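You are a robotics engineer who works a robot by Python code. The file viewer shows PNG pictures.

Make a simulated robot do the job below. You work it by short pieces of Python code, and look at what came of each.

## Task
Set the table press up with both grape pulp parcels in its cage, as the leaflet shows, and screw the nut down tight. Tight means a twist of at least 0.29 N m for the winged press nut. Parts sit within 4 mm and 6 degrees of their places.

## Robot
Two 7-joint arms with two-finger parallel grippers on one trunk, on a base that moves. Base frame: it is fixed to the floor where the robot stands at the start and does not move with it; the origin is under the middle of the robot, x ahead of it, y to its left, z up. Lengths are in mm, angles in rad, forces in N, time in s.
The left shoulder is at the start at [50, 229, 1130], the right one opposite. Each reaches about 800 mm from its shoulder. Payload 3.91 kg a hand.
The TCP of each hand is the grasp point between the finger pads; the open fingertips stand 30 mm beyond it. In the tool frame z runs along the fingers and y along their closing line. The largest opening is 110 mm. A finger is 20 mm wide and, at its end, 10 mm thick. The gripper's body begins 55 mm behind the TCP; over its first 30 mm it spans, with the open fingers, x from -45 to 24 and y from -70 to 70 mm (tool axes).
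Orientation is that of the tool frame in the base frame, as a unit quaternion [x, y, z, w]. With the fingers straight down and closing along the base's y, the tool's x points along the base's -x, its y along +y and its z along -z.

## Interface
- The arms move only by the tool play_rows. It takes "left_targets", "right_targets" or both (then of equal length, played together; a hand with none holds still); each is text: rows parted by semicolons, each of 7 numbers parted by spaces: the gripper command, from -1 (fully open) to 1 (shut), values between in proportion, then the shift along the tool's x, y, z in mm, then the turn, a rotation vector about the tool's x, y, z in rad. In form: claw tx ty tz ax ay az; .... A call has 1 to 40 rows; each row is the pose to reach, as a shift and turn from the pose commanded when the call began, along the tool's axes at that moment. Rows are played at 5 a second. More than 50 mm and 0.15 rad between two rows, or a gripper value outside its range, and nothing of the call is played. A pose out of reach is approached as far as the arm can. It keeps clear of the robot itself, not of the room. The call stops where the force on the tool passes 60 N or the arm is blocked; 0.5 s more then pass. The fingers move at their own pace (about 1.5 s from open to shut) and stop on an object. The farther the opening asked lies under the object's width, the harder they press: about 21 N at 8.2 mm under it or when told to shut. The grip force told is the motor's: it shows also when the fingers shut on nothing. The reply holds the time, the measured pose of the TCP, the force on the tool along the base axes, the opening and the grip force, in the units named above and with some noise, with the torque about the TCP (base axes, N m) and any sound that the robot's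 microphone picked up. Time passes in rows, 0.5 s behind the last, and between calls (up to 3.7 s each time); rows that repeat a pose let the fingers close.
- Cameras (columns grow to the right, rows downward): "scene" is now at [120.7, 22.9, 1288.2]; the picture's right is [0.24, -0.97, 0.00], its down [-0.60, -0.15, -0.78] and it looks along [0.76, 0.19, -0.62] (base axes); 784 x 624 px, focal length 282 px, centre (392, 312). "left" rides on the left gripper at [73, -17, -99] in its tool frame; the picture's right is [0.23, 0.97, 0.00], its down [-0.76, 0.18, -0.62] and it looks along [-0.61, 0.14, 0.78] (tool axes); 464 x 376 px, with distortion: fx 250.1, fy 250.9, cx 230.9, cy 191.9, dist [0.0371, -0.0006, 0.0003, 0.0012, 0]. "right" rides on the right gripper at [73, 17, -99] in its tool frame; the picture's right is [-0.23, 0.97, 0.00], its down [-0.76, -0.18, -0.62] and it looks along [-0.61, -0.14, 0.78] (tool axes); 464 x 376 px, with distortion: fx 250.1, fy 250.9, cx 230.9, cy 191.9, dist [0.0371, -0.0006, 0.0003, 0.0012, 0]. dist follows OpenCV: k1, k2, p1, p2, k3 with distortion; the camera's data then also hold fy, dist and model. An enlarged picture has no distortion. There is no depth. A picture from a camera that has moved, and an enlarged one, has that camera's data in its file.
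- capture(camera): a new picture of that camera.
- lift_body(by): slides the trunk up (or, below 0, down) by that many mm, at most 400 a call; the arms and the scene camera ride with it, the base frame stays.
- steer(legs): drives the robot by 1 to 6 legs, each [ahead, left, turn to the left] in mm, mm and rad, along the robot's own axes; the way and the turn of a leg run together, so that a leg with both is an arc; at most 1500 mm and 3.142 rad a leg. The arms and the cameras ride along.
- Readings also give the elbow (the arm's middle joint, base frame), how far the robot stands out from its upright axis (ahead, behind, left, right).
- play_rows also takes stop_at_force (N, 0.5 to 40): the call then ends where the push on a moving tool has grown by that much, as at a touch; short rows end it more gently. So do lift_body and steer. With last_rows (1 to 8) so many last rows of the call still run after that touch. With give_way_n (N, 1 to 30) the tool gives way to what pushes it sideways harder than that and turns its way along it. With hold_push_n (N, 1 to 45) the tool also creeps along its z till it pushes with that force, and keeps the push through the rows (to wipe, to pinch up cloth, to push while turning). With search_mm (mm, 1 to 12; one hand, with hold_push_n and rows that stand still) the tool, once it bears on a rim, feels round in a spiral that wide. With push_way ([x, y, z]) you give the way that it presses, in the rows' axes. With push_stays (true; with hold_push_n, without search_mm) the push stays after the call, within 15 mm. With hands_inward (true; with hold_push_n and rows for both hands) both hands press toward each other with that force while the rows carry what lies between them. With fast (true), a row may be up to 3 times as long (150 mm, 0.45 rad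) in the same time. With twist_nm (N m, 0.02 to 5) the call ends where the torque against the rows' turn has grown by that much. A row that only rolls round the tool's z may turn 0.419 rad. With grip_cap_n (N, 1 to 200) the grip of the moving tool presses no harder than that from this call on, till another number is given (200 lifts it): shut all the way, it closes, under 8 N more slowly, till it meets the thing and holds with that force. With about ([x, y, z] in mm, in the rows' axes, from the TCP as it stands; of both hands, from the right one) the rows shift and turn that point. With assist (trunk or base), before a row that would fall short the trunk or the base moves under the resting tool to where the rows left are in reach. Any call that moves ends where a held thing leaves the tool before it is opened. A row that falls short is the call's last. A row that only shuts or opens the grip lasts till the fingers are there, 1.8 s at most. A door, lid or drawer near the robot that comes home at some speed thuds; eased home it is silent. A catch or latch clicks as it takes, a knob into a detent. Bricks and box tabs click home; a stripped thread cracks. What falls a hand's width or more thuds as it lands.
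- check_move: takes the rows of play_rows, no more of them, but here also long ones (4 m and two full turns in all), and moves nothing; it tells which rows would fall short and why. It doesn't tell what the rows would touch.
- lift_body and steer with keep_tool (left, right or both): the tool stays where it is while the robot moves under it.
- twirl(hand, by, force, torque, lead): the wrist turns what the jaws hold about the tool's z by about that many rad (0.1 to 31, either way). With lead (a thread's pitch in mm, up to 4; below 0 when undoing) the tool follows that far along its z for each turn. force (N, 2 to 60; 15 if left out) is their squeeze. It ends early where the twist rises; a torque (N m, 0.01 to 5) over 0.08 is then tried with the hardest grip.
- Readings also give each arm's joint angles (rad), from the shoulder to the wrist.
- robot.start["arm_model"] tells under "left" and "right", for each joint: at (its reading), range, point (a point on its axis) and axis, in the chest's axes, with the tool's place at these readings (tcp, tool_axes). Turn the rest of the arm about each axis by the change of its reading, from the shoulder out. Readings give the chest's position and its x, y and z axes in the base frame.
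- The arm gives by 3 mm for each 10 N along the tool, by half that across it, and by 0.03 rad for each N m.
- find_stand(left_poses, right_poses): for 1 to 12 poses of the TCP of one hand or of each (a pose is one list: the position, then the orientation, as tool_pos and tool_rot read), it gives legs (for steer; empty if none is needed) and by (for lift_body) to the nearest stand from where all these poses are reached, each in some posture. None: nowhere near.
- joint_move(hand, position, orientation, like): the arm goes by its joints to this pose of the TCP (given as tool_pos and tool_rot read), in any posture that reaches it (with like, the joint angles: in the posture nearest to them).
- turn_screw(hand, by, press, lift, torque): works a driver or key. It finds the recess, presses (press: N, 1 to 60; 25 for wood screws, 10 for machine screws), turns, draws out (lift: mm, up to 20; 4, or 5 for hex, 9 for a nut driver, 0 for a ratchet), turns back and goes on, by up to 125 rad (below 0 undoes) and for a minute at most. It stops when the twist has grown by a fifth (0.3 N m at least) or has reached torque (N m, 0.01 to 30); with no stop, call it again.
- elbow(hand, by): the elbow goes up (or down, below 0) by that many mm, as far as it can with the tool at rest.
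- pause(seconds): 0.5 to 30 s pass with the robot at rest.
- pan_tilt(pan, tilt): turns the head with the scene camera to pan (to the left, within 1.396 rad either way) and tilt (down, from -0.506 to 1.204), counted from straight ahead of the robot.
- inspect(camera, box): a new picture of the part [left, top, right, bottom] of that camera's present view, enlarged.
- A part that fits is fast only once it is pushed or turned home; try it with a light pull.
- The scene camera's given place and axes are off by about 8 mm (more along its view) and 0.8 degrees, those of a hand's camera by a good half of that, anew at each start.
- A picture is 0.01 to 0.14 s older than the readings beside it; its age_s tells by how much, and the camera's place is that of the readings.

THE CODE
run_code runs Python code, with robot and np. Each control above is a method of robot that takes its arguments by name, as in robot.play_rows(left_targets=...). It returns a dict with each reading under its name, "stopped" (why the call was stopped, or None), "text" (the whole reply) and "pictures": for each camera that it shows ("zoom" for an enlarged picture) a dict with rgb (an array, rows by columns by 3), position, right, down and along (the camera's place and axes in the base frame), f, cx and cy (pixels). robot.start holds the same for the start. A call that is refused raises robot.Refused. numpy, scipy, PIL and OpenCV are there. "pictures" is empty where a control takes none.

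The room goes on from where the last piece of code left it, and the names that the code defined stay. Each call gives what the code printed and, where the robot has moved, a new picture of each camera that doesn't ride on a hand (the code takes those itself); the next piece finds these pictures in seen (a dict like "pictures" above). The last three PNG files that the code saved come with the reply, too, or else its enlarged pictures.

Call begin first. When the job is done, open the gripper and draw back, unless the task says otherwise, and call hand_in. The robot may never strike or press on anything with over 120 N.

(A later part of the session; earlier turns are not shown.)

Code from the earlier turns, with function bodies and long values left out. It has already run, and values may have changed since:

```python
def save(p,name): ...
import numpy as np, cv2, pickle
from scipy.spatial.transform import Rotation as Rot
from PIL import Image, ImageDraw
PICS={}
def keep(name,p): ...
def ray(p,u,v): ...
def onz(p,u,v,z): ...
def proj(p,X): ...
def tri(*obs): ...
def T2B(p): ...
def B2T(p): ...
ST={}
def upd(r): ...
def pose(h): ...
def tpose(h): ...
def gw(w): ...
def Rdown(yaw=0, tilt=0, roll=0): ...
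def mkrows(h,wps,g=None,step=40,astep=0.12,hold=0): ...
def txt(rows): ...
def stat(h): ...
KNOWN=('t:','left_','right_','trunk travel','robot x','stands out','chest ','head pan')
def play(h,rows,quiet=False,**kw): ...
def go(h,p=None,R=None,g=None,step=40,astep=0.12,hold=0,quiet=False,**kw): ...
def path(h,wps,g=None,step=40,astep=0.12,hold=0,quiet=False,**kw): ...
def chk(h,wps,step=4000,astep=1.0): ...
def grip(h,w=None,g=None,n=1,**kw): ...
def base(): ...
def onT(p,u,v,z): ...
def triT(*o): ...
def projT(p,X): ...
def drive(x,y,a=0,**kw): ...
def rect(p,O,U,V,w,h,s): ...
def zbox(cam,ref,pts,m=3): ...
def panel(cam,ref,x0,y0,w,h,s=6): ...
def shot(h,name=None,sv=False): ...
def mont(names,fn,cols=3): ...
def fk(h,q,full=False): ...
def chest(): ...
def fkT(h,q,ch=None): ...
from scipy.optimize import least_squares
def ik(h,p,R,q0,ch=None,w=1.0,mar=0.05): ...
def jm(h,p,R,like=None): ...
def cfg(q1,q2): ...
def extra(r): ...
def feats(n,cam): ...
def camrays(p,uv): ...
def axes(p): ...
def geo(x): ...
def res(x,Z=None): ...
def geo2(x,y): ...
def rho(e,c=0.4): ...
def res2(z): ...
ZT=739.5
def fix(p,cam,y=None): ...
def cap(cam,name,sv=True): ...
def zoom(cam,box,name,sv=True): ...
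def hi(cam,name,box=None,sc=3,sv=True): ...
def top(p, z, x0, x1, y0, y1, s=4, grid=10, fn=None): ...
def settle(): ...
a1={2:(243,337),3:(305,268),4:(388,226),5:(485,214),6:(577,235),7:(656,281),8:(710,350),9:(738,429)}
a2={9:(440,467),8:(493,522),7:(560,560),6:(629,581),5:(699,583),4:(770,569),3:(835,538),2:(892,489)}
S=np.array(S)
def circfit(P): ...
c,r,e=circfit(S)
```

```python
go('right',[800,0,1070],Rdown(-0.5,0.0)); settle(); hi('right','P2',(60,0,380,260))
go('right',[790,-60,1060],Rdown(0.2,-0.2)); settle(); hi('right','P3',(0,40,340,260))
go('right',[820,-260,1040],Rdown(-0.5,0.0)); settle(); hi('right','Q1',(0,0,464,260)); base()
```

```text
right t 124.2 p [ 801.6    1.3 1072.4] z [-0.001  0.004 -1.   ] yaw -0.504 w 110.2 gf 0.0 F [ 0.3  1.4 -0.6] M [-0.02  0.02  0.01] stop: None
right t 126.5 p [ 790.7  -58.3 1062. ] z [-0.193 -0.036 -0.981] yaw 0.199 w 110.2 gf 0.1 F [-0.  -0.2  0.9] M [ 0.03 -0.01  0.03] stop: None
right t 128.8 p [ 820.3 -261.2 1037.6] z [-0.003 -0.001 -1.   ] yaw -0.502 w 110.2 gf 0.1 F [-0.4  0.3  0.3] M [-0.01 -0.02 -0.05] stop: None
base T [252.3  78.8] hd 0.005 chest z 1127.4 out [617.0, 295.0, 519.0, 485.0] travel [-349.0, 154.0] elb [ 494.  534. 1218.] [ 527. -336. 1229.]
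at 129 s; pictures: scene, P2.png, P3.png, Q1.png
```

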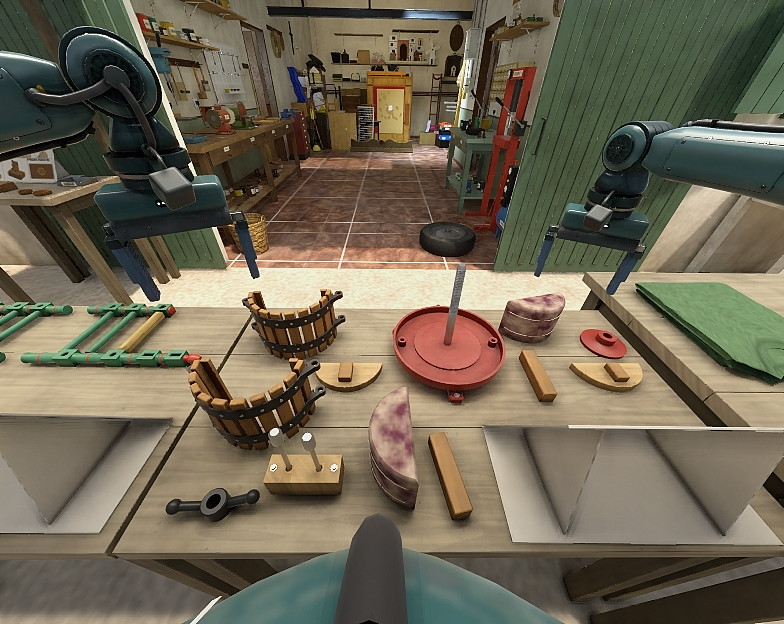

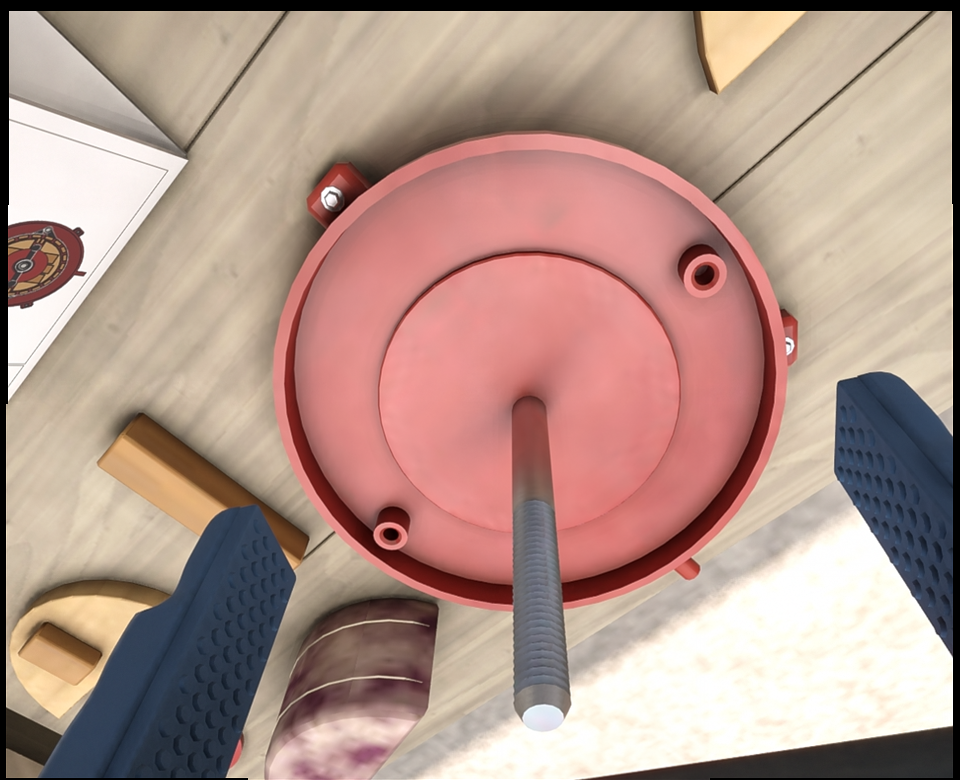

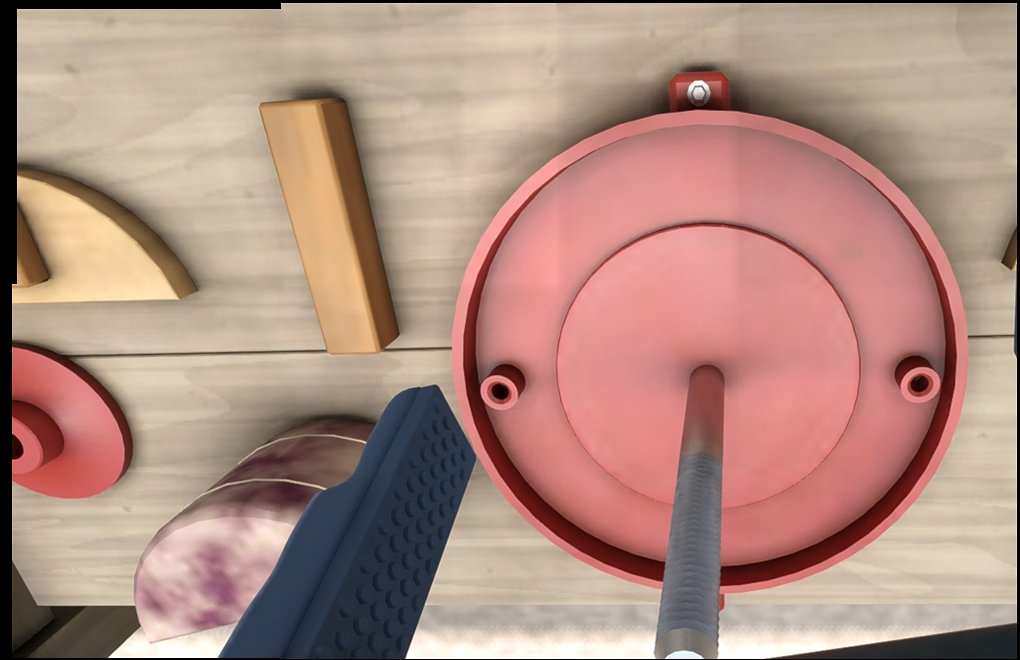

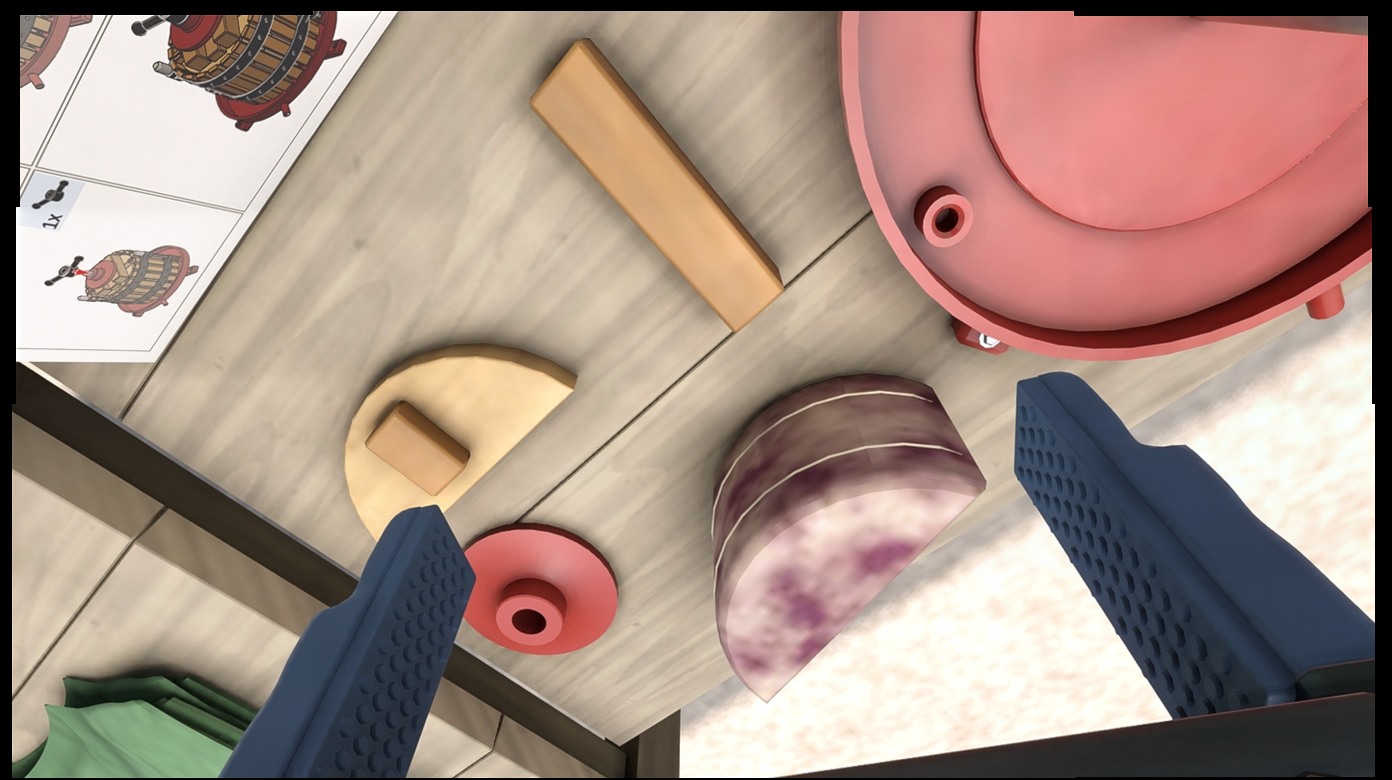

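```python
print('sockR',triT(('P1',255,211),('P2',391,534),('P3',499,392),('Q1',946,221)))
print('sockL',triT(('P1',594,500),('P2',704,276),('P3',920,385)))
print('sp top',triT(('P1',394,665),('P2',543,717)))
print('foot bolt',triT(('P1',651,136),('P2',331,200),('P3',698,93)))
def fitcirc3(obs,x0):
    def f(x):
        return np.array([np.linalg.norm(onT(n,u,v,x[2])[:2]-x[:2])-x[3] for n,u,v in obs])
    s=least_squares(f,np.array(x0,float)); return s.x,f(s.x).round(1)
print('disc',fitcirc3([('P1',440,191),('P1',288,330),('P1',605,355),('P1',460,498),('P2',525,253),('P2',379,395),('P2',680,395),('P2',500,530),('P3',710,224),('P3',557,370),('P3',860,370),('P3',730,507),('Q1',1125,231),('Q1',977,70)],[895,-65,765,88]))
print('rim out',fitcirc3([('P1',430,55),('P1',171,310),('P1',714,335),('P1',455,582),('P2',530,133),('P2',274,375),('P2',788,375),('P2',570,608),('P3',705,111),('P3',453,355),('P3',968,350),('P3',730,593),('Q1',1120,360),('Q1',841,50)],[895,-65,785,138]))
print('floor edge',fitcirc3([('P1',199,310),('P1',693,335),('P1',460,554),('P2',296,385),('P2',764,375),('P2',570,581),('P3',476,355),('P3',945,350),('P3',730,565),('Q1',1100,330)],[895,-65,765,132]))
b2={3:(134,198),4:(205,163),5:(297,144),6:(390,159),7:(472,197),8:(528,252),9:(558,319),10:(563,385)}
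b1={3:(470,68),4:(563,148),5:(624,243),6:(651,338),7:(648,424),8:(619,492),9:(574,543),10:(515,577)}
S=[]
for k in b1:
    X,e=triT(('B1',*b1[k]),('B2',*b2[k])); print(k,X,e); S.append(X)
S=np.array(S);c,r,e=circfit(S); print(c,r,e); print(np.degrees(np.arctan2(S[:,1]-c[1],-(S[:,0]-c[0]))))
print('eye',onT('B2',596,382,862.5),'fin',triT(('B1',477,557),('B2',526,404)),triT(('B1',217,65),('B2',108,357)))
print('block2',triT(('Q1',531,102),('P3',261,106)),triT(('Q1',735,332),('P3',329,352)),triT(('Q1',781,289),('P3',381,350)))
print('board2 corner',triT(('Q1',574,391),('P3',180,298)))
print('parcel2 corner',triT(('Q1',766,702),('P3',150,642)))
```

```text
sockR (array([ 892.627, -189.004,  783.888]), [0.6, 0.5, 0.8, 0.8])
sockL (array([889.607,  43.63 , 786.65 ]), [0.4, 0.4, 0.3])
sp top (array([ 891.339,  -72.266, 1000.721]), [0.5, 0.5])
foot bolt (array([744.381, -73.726, 762.313]), [0.2, 0.2, 0.3])
disc (array([891.238, -72.059, 772.724,  85.957]), array([-0.1, -0.4, -0.1,  0.8, -0. , -0.3, -0.6, -0.4,  0.7,  0.2, -0.3, -0.4,  1.1, -0.2]))
rim out (array([891.366, -71.895, 788.022, 140.327]), array([-0.1, -0.3,  0.2,  0.8,  0. , -0.3, -0.5, -0.5,  0.3,  0.1, -0.3, -0.4,  0.9,  0. ]))
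floor edge (array([891.154, -72.117, 768.075, 133.322]), array([-0.5,  0.3,  0.5, -0.4, -0.3, -0.2,  0.4, -0.2, -0.4,  0.8]))
3 [898.135 252.663 881.307] [0.2, 0.2]
4 [879.212 274.756 884.01 ] [1.4, 1.4]
5 [868.083 302.362 881.006] [1.5, 1.5]
6 [865.407 331.794 882.91 ] [1.8, 1.8]
7 [871.577 360.865 884.052] [1.4, 1.4]
8 [886.682 385.764 884.232] [0.6, 0.6]
9 [908.258 404.488 886.509] [0.8, 0.8]
10 [935.291 416.654 887.427] [0.9, 0.9]
[959.951 324.981] 94.99683317247563 [ 0.14   0.089 -0.385 -0.207  0.385  0.203 -0.163 -0.065]
[-49.477 -31.884 -13.832   4.122  22.1    39.679  56.969  74.944]
eye [948.161 441.537 862.5  ] fin (array([947.696, 405.823, 886.36 ]), [1.3, 1.3]) (array([962.797, 242.608, 883.622]), [1.0, 1.0])
block2 (array([ 743.991, -291.66 ,  767.97 ]), [0.6, 0.6]) (array([ 874.029, -291.501,  767.507]), [1.0, 1.0]) (array([ 874.3  , -262.323,  763.664]), [0.7, 0.7])
board2 corner (array([ 844.742, -379.759,  753.851]), [1.2, 1.2])
parcel2 corner (array([1016.882, -393.864,  853.502]), [0.6, 0.6])
at 129 s; pictures: none, as the robot has not moved
```

```python
PC=np.array([891.2,-72.2]); PYAW=np.radians(0.74)
def plane(p,O,U,Vv,u0,u1,v0,v1,s=4,grid=10,fn=None):
    O,U,Vv=map(lambda a:np.array(a,float),(O,U,Vv))
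    im=rect(p,O+U*u0+Vv*v0,U,Vv,u1-u0,v1-v0,s).copy(); ov=im.copy()
    for v in np.arange(np.ceil(v0/grid)*grid,v1,grid):
        r=int(round((v-v0)*s)); cv2.line(ov,(0,r),(im.shape[1],r),(0,255,255) if v%50==0 else (255,255,255),1)
    for u in np.arange(np.ceil(u0/grid)*grid,u1,grid):
        c=int(round((u-u0)*s)); cv2.line(ov,(c,0),(c,im.shape[0]),(0,255,255) if u%50==0 else (255,255,255),1)
    im=cv2.addWeighted(im,0.75,ov,0.25,0)
    for v in np.arange(np.ceil(v0/50)*50,v1,50): cv2.putText(im,'%d'%v,(2,int((v-v0)*s)-2),0,0.45,(255,255,0),1)
    for u in np.arange(np.ceil(u0/50)*50,u1,50): cv2.putText(im,'%d'%u,(int((u-u0)*s)+2,12),0,0.45,(255,255,0),1)
    if fn: Image.fromarray(im).save(fn)
    return im
go('right',[700,-200,1120],Rdown(0.0,0.0))
go('left',[780,110,1130],Rdown(0.0,0.0)); settle()
cap('scene','g0',False); p,R=tpose('left')
zoom('scene',zbox('scene','g0',[p+R@np.array([0,a,b]) for a in(-130,130) for b in(-230,50)]),'g1',False)
plane('g1',p,R[:,1],R[:,2],-120,120,-220,45,s=3,fn='a.png')
go('left',[780,110,1130],Rdown(np.pi/2-0.06,0.0),g=gw(20),hold=3); settle(); p,R=tpose('left')
zoom('scene',zbox('scene','g0',[p+np.array([0,a,-b]) for a in(-140,140) for b in(-230,50)]),'g2',False)
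plane('g2',p,R[:,0],R[:,2],-100,140,-220,45,s=3,fn='b.png');
```

```text
right t 130.9 p [ 698.7 -203.3 1121.2] z [ 0.004  0.004 -1.   ] yaw 0.001 w 110.2 gf 0.0 F [-0.3  0.4 -0.3] M [-0.01 -0.05 -0.02] stop: None
left t 132.6 p [ 778.4  111.2 1132.4] z [ 0.006  0.001 -1.   ] yaw -0.005 w 110.0 gf 0.1 F [-0.1 -0.1 -0.7] M [-0.01 -0.02  0.  ] stop: None
left t 136.4 p [ 782.   109.9 1127.9] z [-0.002  0.003 -1.   ] yaw 1.509 w 20.2 gf 0.1 F [-0.6  0.2 -0.3] M [-0.02 -0.01  0.  ] stop: None
at 137 s; pictures: scene, a.png, b.png
```

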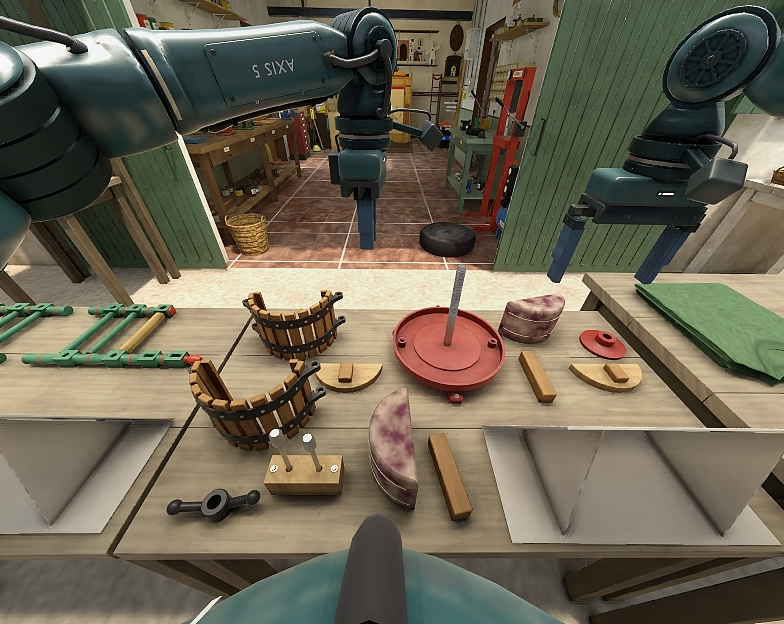

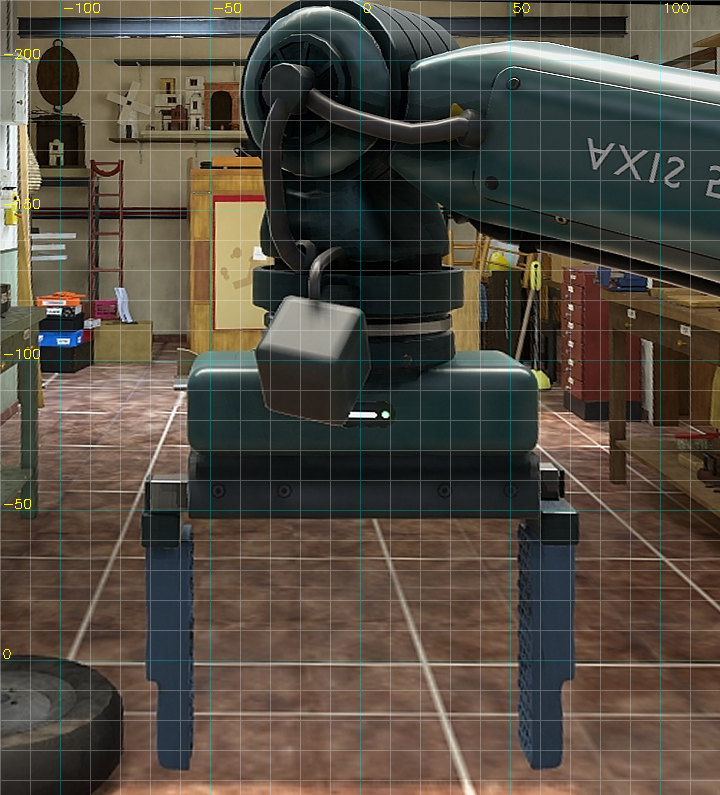

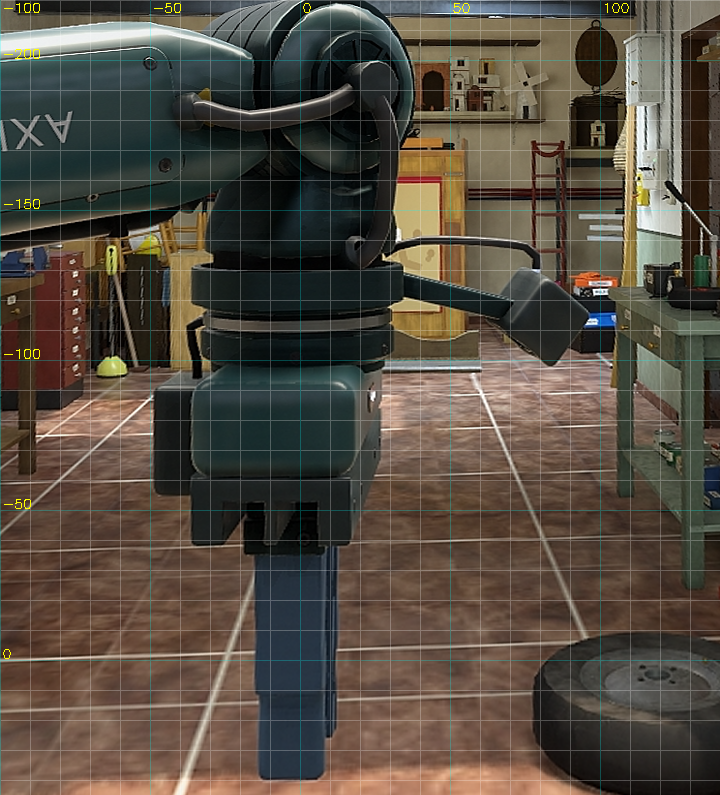

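```python
def look(cam_to,upv=(0,0,1)):
    z=np.array(cam_to,float); z/=np.linalg.norm(z); x=np.array(upv,float); x-=z*(x@z); x/=np.linalg.norm(x); return np.c_[x,np.cross(z,x),z]
go('left',[620,330,1130],Rdown(1.2,0.0),g=-1)
Rl=look([0,-0.55,-0.83],(0,-1,0))
chk('left',[([420,430,1060],Rdown(1.57,0)),([360,440,930],Rl)])
print(Rl, Rdown(np.pi/2,-0.58))
print('edge',onT('A2',700,622,ZT),onT('A2',450,607,ZT),'far',onT('P3',100,605,ZT),onT('P3',900,604,ZT),onT('B2',300,397,ZT))
```

```text
left t 138.8 p [ 620.2  327.5 1130. ] z [ 0.003 -0.005 -1.   ] yaw 1.204 w 109.9 gf 0.0 F [ 0.9 -0.7  0.4] M [0.05 0.   0.02] stop: None
left hand would fall short: row 1, 2 (row 1: joint 4, 6 at its end (1 is at the shoulder); short by 38.0 mm and 0.052 rad; another posture of the arm reaches the last pose; with assist the robot looks for a place from which the rows are in reach)
[[ 0.    -1.     0.   ]
 [-0.834 -0.    -0.552]
 [ 0.552  0.    -0.834]] [[-0.    -1.    -0.   ]
 [-0.836  0.    -0.548]
 [ 0.548  0.    -0.836]]
edge [476.497 304.319 739.5  ] [477.486 478.519 739.5  ] far [1082.926 -539.95   739.5  ] [1078.402   60.787  739.5  ] [1079.528  320.129  739.5  ]
at 139 s; pictures: scene
```

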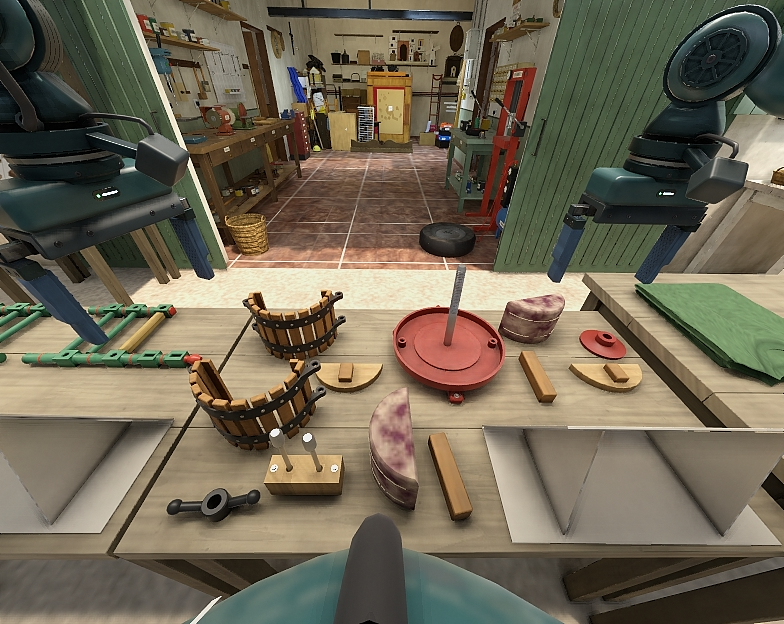

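```python
go('left',[520,300,1050],Rdown(0.6,-0.75)); settle(); hi('left','H1',(0,0,464,260),sc=2)
go('left',[500,380,1060],Rdown(1.15,-0.75)); settle(); hi('left','H2',(0,0,464,260),sc=2); base()
```

```text
left t 140.8 p [ 517.9  300.6 1051.5] z [-0.568 -0.384 -0.728] yaw 0.597 w 109.9 gf 0.0 F [ 0.5 -0.3  0.3] M [ 0.01 -0.04 -0.02] stop: None
left t 142.8 p [ 501.1  383.1 1061.2] z [-0.279 -0.621 -0.732] yaw 1.152 w 109.9 gf 0.1 F [0.1 0.1 0. ] M [ 0.01 -0.01  0.01] stop: None
base T [252.3  78.8] hd 0.005 chest z 1129.0 out [496.0, 295.0, 599.0, 531.0] travel [-349.0, 154.0] elb [ 285.  618. 1124.] [ 463. -383. 1262.]
at 143 s; pictures: scene, H1.png, H2.png
```

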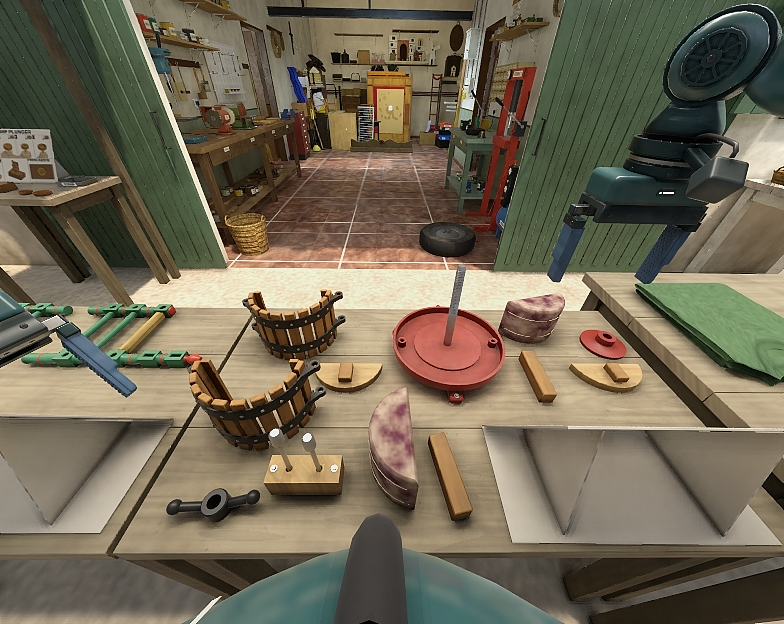

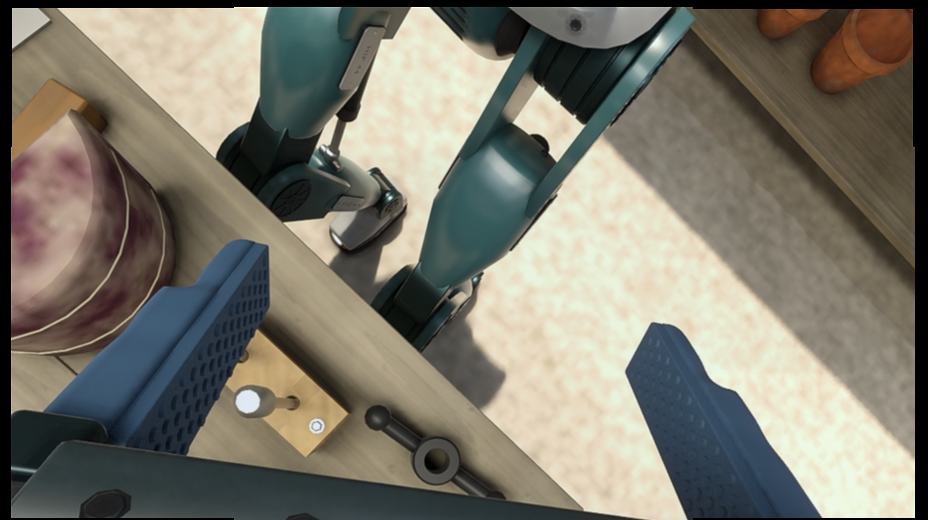

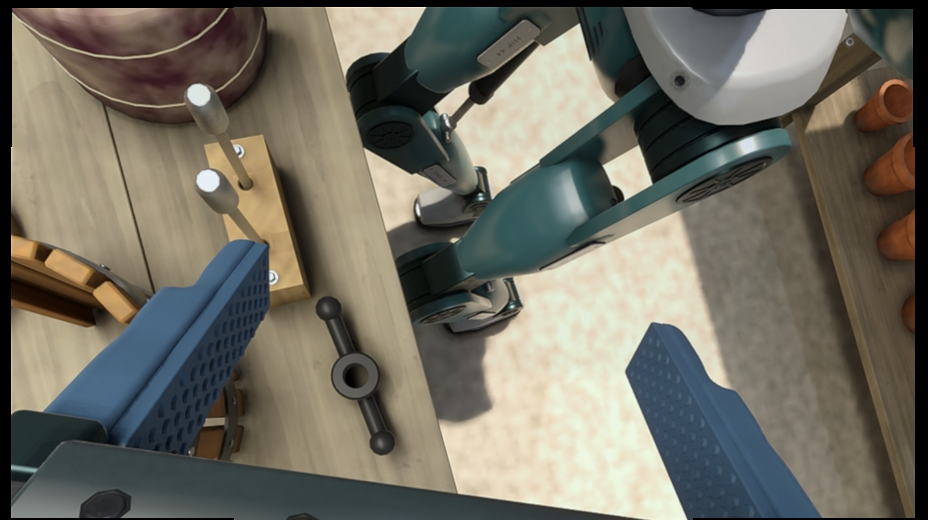

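```python
b0=np.array([252.3,78.8,0])
print('pelvis screw',triT(('H1',576,24),('H2',680,80))[0]-b0)
print('hip centre',triT(('H1',640,88),('H2',727,180))[0]-b0)
print('knee R centre',triT(('H1',293,197),('H2',390,134))[0]-b0)
print('knee L centre',triT(('H1',437,326),('H2',440,315))[0]-b0)
print('thigh fork',triT(('H1',528,215),('H2',568,240))[0]-b0,triT(('H1',460,160),('H2',540,165))[0]-b0)
print('nut',triT(('H1',436,461),('H2',355,376)),triT(('H1',377,417),('H2',328,308)))
plane('H2',[252.3,78.8+115,0],[1,0,0],[0,0,-1],-150,300,-950,-300,s=1.2,grid=50,fn='a.png');
```

```text
pelvis screw [-14.139 120.535 842.656]
hip centre [-107.205  176.78   749.301]
knee R centre [153.424 -83.368 460.745]
knee L centre [140.222 185.823 425.067]
thigh fork [ 30.709 180.992 675.782] [ 29.99   85.892 653.769]
nut (array([535.639, 352.891, 759.536]), [0.1, 0.1]) (array([542.543, 292.864, 761.054]), [0.3, 0.3])
at 143 s; pictures: a.png
```

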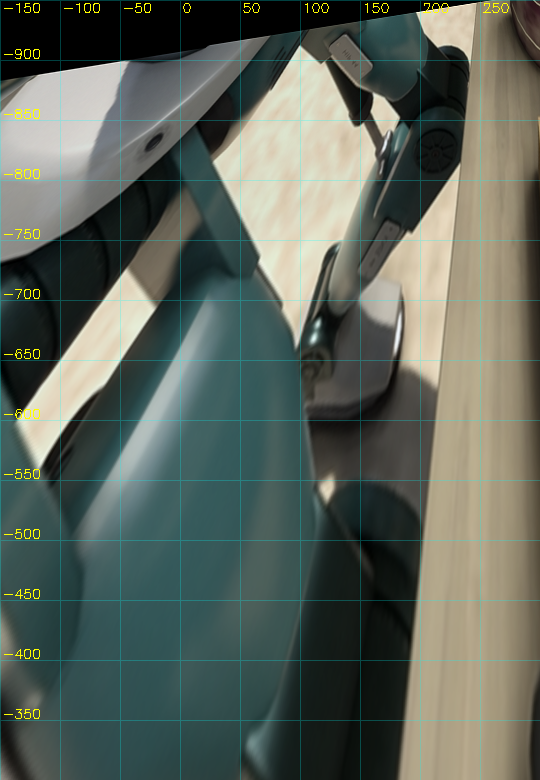

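```python
go('left',[480,330,1080],Rdown(1.2,-1.45)); settle(); cap('left','H3'); base()
Image.fromarray(cv2.resize(PICS['s0']['rgb'][370:560,150:680],None,fx=2,fy=2,interpolation=cv2.INTER_CUBIC)).save('b.png')
plane('H3',[252.3,78.8,0],[1,0,0],[0,0,-1],-100,350,-1300,-750,s=1.2,grid=50,fn='a.png');
```

```text
left t 144.9 p [ 479.6  330.2 1078.2] z [-0.36  -0.926 -0.117] yaw 1.200 w 109.9 gf 0.1 F [ 0.2 -0.1 -1.2] M [-0.04 -0.   -0.02] stop: None
base T [252.3  78.8] hd 0.005 chest z 1126.0 out [495.0, 295.0, 598.0, 530.0] travel [-349.0, 154.0] elb [ 271.  616. 1116.] [ 460. -379. 1261.]
at 145 s; pictures: scene, H3.png, b.png, a.png
```

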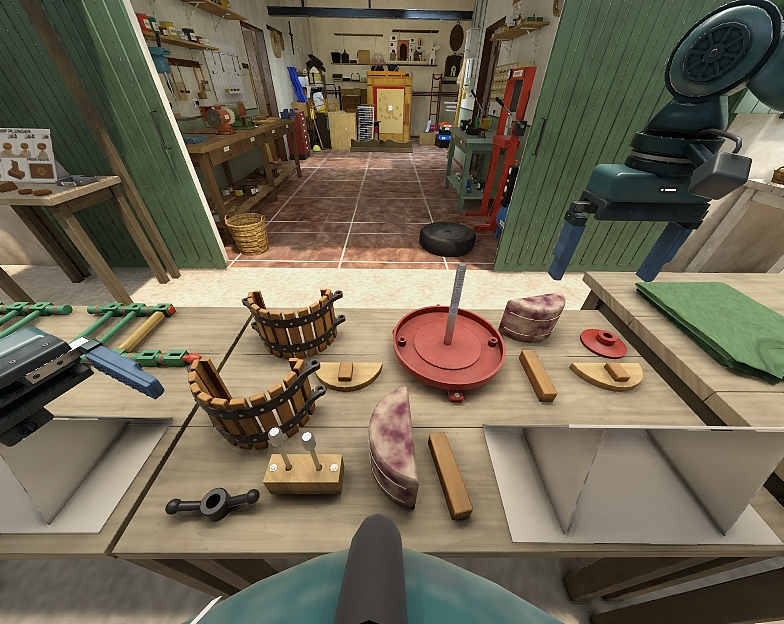

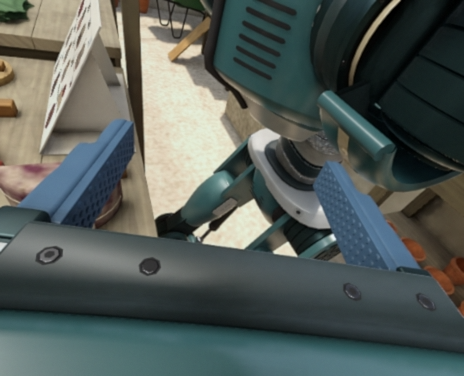

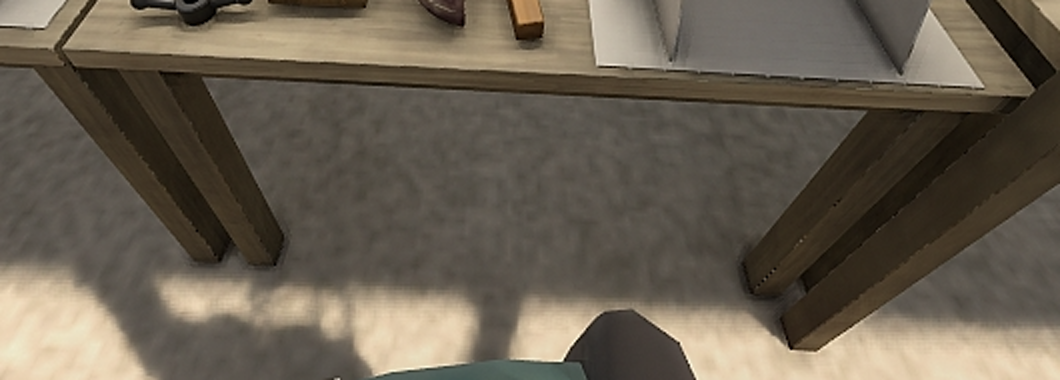

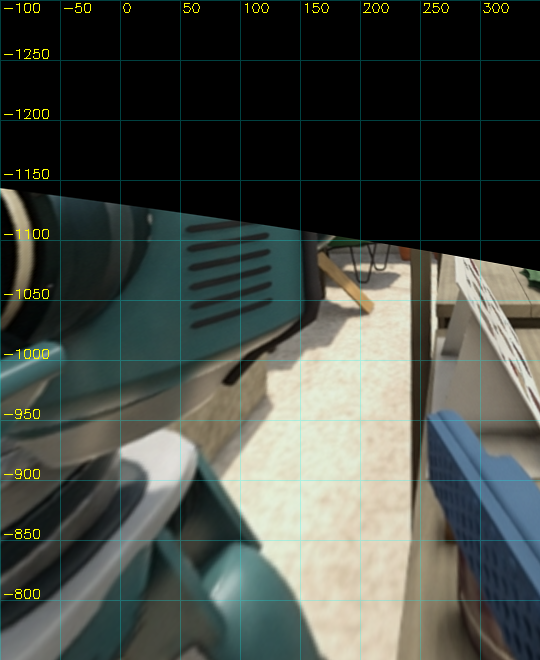

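```python
SA=np.radians((np.arange(10)-4.5)*17.72)
def Rz(a): return Rot.from_euler('z',a).as_matrix()
def staves(): return np.c_[-95.7*np.cos(SA),95.7*np.sin(SA),np.full(10,150.)]
def fitcage(obs,x0,z0=ZT):
    L=staves()
    def f(x):
        return np.concatenate([onT(n,u,v,z0+150)[:2]-(Rz(x[2])@L[k-1])[:2]-x[:2] for n,k,u,v in obs])
    s=least_squares(f,np.array(x0,float)); return s.x[:2].round(1),round(np.degrees(s.x[2]),2),round(f(s.x).std(),2)
print(fitcage([('A1',k,*a1[k]) for k in a1],[731,335,0]),fitcage([('A2',k,*a2[k]) for k in a2],[731,335,0]))
print(fitcage([('B1',k,*b1[k]) for k in b1],[960,325,0]),fitcage([('B2',k,*b2[k]) for k in b2],[960,325,0]))
def circ(c,r,z=None,a0=0,a1=2*np.pi,n=48):
    a=np.linspace(a0,a1,n); return np.c_[c[0]+r*np.cos(a),c[1]+r*np.sin(a),np.full(n,c[2] if z is None else z)]
def cage_lines():
    Ls=[]
    for a in SA:
        q=np.array([[-90,-11.2,150],[-101.6,-11.2,150],[-101.6,11.2,150],[-90,11.2,150],[-90,-11.2,150]])
        Ls.append((Rz(-a)@q.T).T)
    for s in(-1,1):
        Ls.append(np.array([[-2,73*s,150],[-10,73*s,150],[-10,89*s,150],[-2,89*s,150],[-2,73*s,150]],float))
    for y,z in[(-116,135),(-116,57),(116,122),(116,44)]:
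        Ls+= [circ([0,y,z],10.5),circ([0,y,z],6)]
    return Ls
def place(Ls,c,yaw,z): return [(Rz(yaw)@L.T).T+[c[0],c[1],z] for L in Ls]
def over(n,Ls,fn=None,col=(0,255,0),sc=1,crop=None):
    im=PICS[n]['rgb'].copy()
    if sc!=1: im=cv2.resize(im,None,fx=sc,fy=sc,interpolation=cv2.INTER_CUBIC)
    for L in Ls:
        uv=(projT(n,L)+0.5)*sc-0.5
        if np.abs(uv).max()<1e4: cv2.polylines(im,[(uv*16).astype(np.int32)],False,col,1,cv2.LINE_AA,4)
    if crop: im=im[crop[1]:crop[3],crop[0]:crop[2]]
    if fn: Image.fromarray(im).save(fn)
    return im
c2,y2,_=fitcage([('B1',k,*b1[k]) for k in b1]+[('B2',k,*b2[k]) for k in b2],[960,325,0])
Ls=place(cage_lines(),c2,np.radians(y2),ZT)+place(cage_lines(),[731,335.3],np.radians(0.9),ZT)
mont([over(n,Ls,sc=3,crop=cr) for n,cr in[('lc2',(0,50,750,650)),('lc9',(500,150,1250,750)),('lc3',(50,100,800,700)),('lc17',(450,200,1200,800))]],'m.png',2)
PICS['s0']=fix(PICS['s0'],'scene')
print('legs',[onT('s0',u,v,0).round() for u,v in[(270,502),(291,502),(292,488),(526,517),(522,502),(545,517)]])
```

```text
(array([731. , 334.8]), np.float64(1.05), np.float64(0.45)) (array([731.1, 335.4]), np.float64(1.12), np.float64(0.32))
(array([958.8, 322.1]), np.float64(4.89), np.float64(0.76)) (array([959. , 324.5]), np.float64(4.25), np.float64(1.02))
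legs [array([497., 478.,   0.]), array([502., 395.,   0.]), array([551., 408.,   0.]), array([ 505., -522.,    0.]), array([ 556., -522.,    0.]), array([ 510., -595.,    0.])]
at 145 s; pictures: m.png
```

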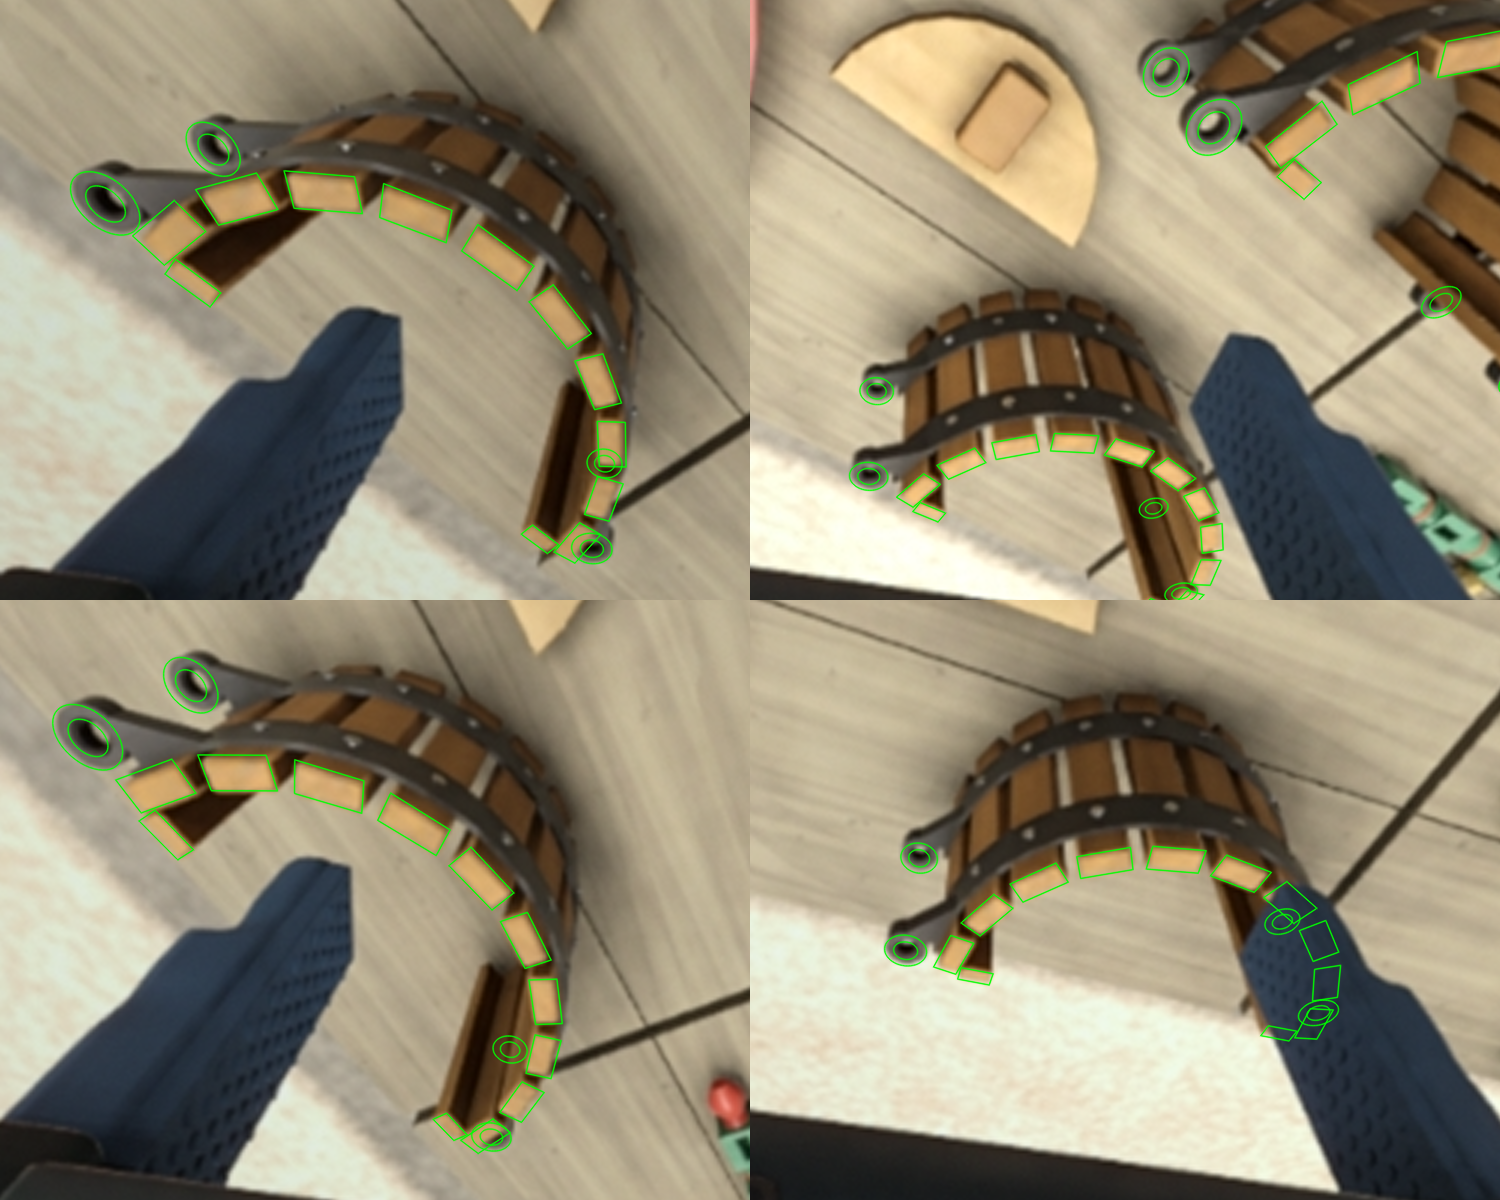

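```python
path('left',[([560,330,1100],Rdown(1.0,-0.6)),([660,320,1120],Rdown(0.8,0))]); print(ST['left_joint angles'])
go('right',[700,-150,1130],Rdown(0.3))
drive(340,90,0,stop_at_force=10)
stat('left');stat('right')
```

```text
left t 148.6 p [ 660.5  319.7 1121.8] z [-0.002 -0.001 -1.   ] yaw 0.801 w 109.9 gf 0.1 F [-0.1 -0.6  0.1] M [0.01 0.03 0.01] stop: None
[2.101, 0.92, -1.656, 1.831, -1.166, 1.81, -1.395]
right t 149.8 p [ 699.  -148.1 1127.5] z [-0.002 -0.002 -1.   ] yaw 0.300 w 110.2 gf 0.0 F [-0.2  0.5 -0.4] M [-0.04  0.02  0.03] stop: None
base T [252.3  78.8] hd 0.005 chest z 1130.3 out [497.0, 295.0, 528.0, 504.0] travel [-349.0, 154.0] elb [ 475.  546. 1229.] [ 486. -351. 1275.]
stop: stopped in leg 1: the robot was blocked (the scanner: something stands in the base's way); the commanded pose is now the measured one
  >> stops so far: 1
  >> stopped in leg 1: the robot was blocked (the scanner: something stands in the base's way); the commanded pose is now the measured one
base T [311.   87.8] hd -0.008 chest z 1130.9 out [496.0, 295.0, 528.0, 504.0] travel [-351.0, 152.0] elb [ 537.  546. 1232.] [ 543. -348. 1275.]
left t 153.9 p [ 722.5  325.9 1121. ] z [ 0.005 -0.003 -1.   ] yaw 0.800 w 109.9 gf 0.1 F [-0.6 -0.3 -0.4] M [-0.02 -0.05  0.  ] stop: stopped in leg 1: the robot was blocked (the scanner: something stands in the base's way); the commanded pose is now the measured one
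right t 153.9 p [ 758.5 -140.  1128.3] z [-0.002 -0.    -1.   ] yaw 0.298 w 110.2 gf 0.0 F [-0.1  0.   0.1] M [ 0.04 -0.01 -0.02] stop: stopped in leg 1: the robot was blocked (the scanner: something stands in the base's way); the commanded pose is now the measured one
at 154 s; pictures: scene
```

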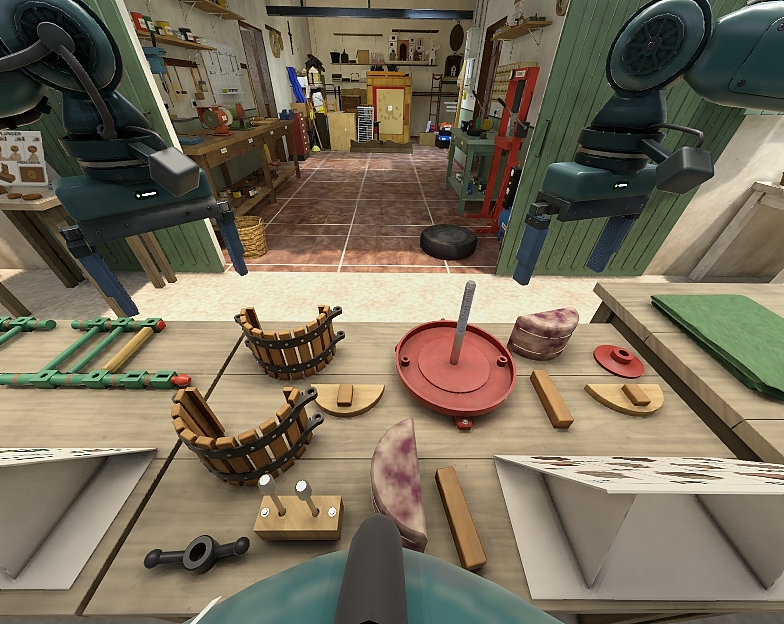

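```python
C1=np.array([731.05,335.1]); Y1=np.radians(1.0); RG=97.0
g1=np.r_[C1+Rz(Y1)[:2,:2]@[-RG,0],ZT+150-15]
t1=np.r_[PC+Rz(PYAW)[:2,:2]@[-RG,0],768+150-15]
print(g1,t1)
for yw in(np.pi/2,):
    chk('left',[(g1+[0,0,100],Rdown(yw+Y1)),(g1,None),(g1+[0,0,200],None),(t1+[-20,0,170],None),(t1,None)])
c,C=chest(); print(np.linalg.norm(c+C@[50,229,0]-t1-[0,0,190]))
```

```text
[634.065 333.407 874.5  ] [794.208 -73.453 903.   ]
left hand would fall short: row 4, 5 (row 4: the arm would meet the other arm; short by 37.0 mm and 0.0 rad; another posture of the arm reaches the last pose; with assist the robot looks for a place from which the rows are in reach)
582.8752978165701
at 154 s; pictures: scene
```

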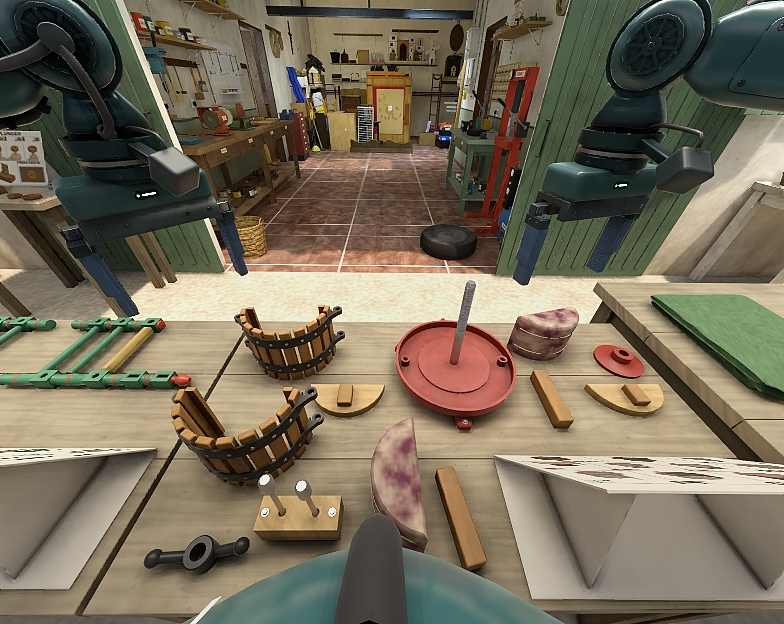

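```python
def err(h,p,R):
    p0,R0=tpose(h); return np.array(p,float)-p0,Rot.from_matrix(R@R0.T).as_rotvec()
def fine(h,p,R,tol=0.5,atol=0.004,n=4,**kw):
    for i in range(n):
        settle(); e,a=err(h,p,R)
        if np.linalg.norm(e)<tol and np.linalg.norm(a)<atol: break
        r=go(h,p,R,hold=1,quiet=True,**kw)
        if r['stopped']: break
    else: settle()
    e,a=err(h,p,R); print('  fine',h,i,'err',e.round(1),a.round(4),'F',B2T(ST[h+'_ft_force']).round(1),'M',B2T(ST[h+'_torque']).round(2))
go('right',[830,-330,1080],Rdown(1.3))
Rg=Rdown(np.pi/2+Y1)
go('left',g1+[0,0,80],Rg,g=gw(45),hold=2); fine('left',g1+[0,0,70],Rg)
cap('left','a')
```

```text
right t 156.4 p [ 830.3 -329.6 1081.7] z [ 0.001 -0.002 -1.   ] yaw 1.300 w 110.2 gf 0.0 F [-0.6  0.1  0.6] M [-0.02 -0.01  0.03] stop: None
  >> stops so far: 1
left t 158.5 p [633.1 333.5 955.5] z [-0.    -0.003 -1.   ] yaw 1.586 w 44.8 gf 0.1 F [-0.1  0.3  0.2] M [-0.02  0.01  0.  ] stop: None
  >> stops so far: 1
  >> stops so far: 1
  >> stops so far: 1
  >> stops so far: 1
  >> stops so far: 1
  fine left 3 err [-1.4  0.6  0.1] [-0.004 -0.001  0.005] F [ 0.4 -0.3  1.1] M [ 0.03  0.03 -0.02]
at 163 s; pictures: scene, a.png
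```

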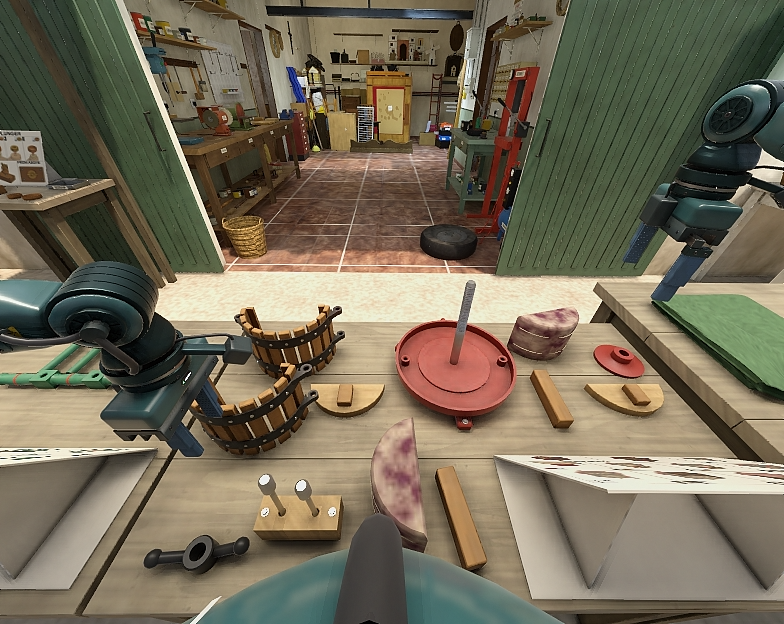

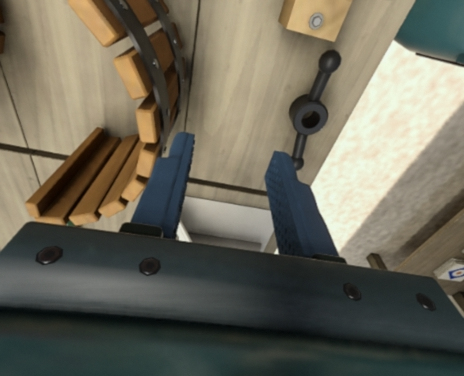

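```python
KNOWN=KNOWN+('stops so far',)
print(ST['text']); 
hi('left','A4',(0,0,300,260))
cap('scene','s5',False); hi('scene','A5',(150,290,410,590),sc=4)
```

```text
t: 163.2
left_tool_pos: [559.8, 448.5, 944.4]
left_tool_rot: [0.776, -0.631, -0.002, -0.001]
left_ft_force: [0.4, -0.2, 1.1]
left_mean force: [0.14, 0.01, 0.32]
left_torque: [0.02, 0.03, -0.02]
left_grip_width: 44.8
left_finger_force: 0.0
left_joint angles: [1.868, 1.185, -1.88, 2.346, -1.517, 1.475, -0.414]
left_elbow: [370.1, 680.2, 1163.3]
right_tool_pos: [877.9, -164.2, 1081.7]
right_tool_rot: [-0.68, 0.733, 0.001, -0.001]
right_ft_force: [-0.3, -1.0, 0.4]
right_mean force: [-0.43, 0.36, 0.43]
right_torque: [0.0, -0.01, 0.01]
right_grip_width: 110.2
right_finger_force: 0.0
right_joint angles: [2.072, 0.939, -1.922, 1.213, 1.822, -1.73, -1.059]
right_elbow: [601.0, -267.5, 1220.8]
trunk travel left (down, up): [-351.0, 152.0]
robot x, y, heading: [288.4, 145.8, 0.185]
stands out: [589.0, 295.0, 572.0, 533.0]
chest position: [289.1, 144.9, 1129.4]
chest axes: [[0.9817, 0.1905, 0.0], [-0.1905, 0.9817, 0.0], [0.0, 0.0, 1.0]]
head pan, tilt: [0.0, 0.67]
stops so far: 1
at 163 s; pictures: A4.png, A5.png
```

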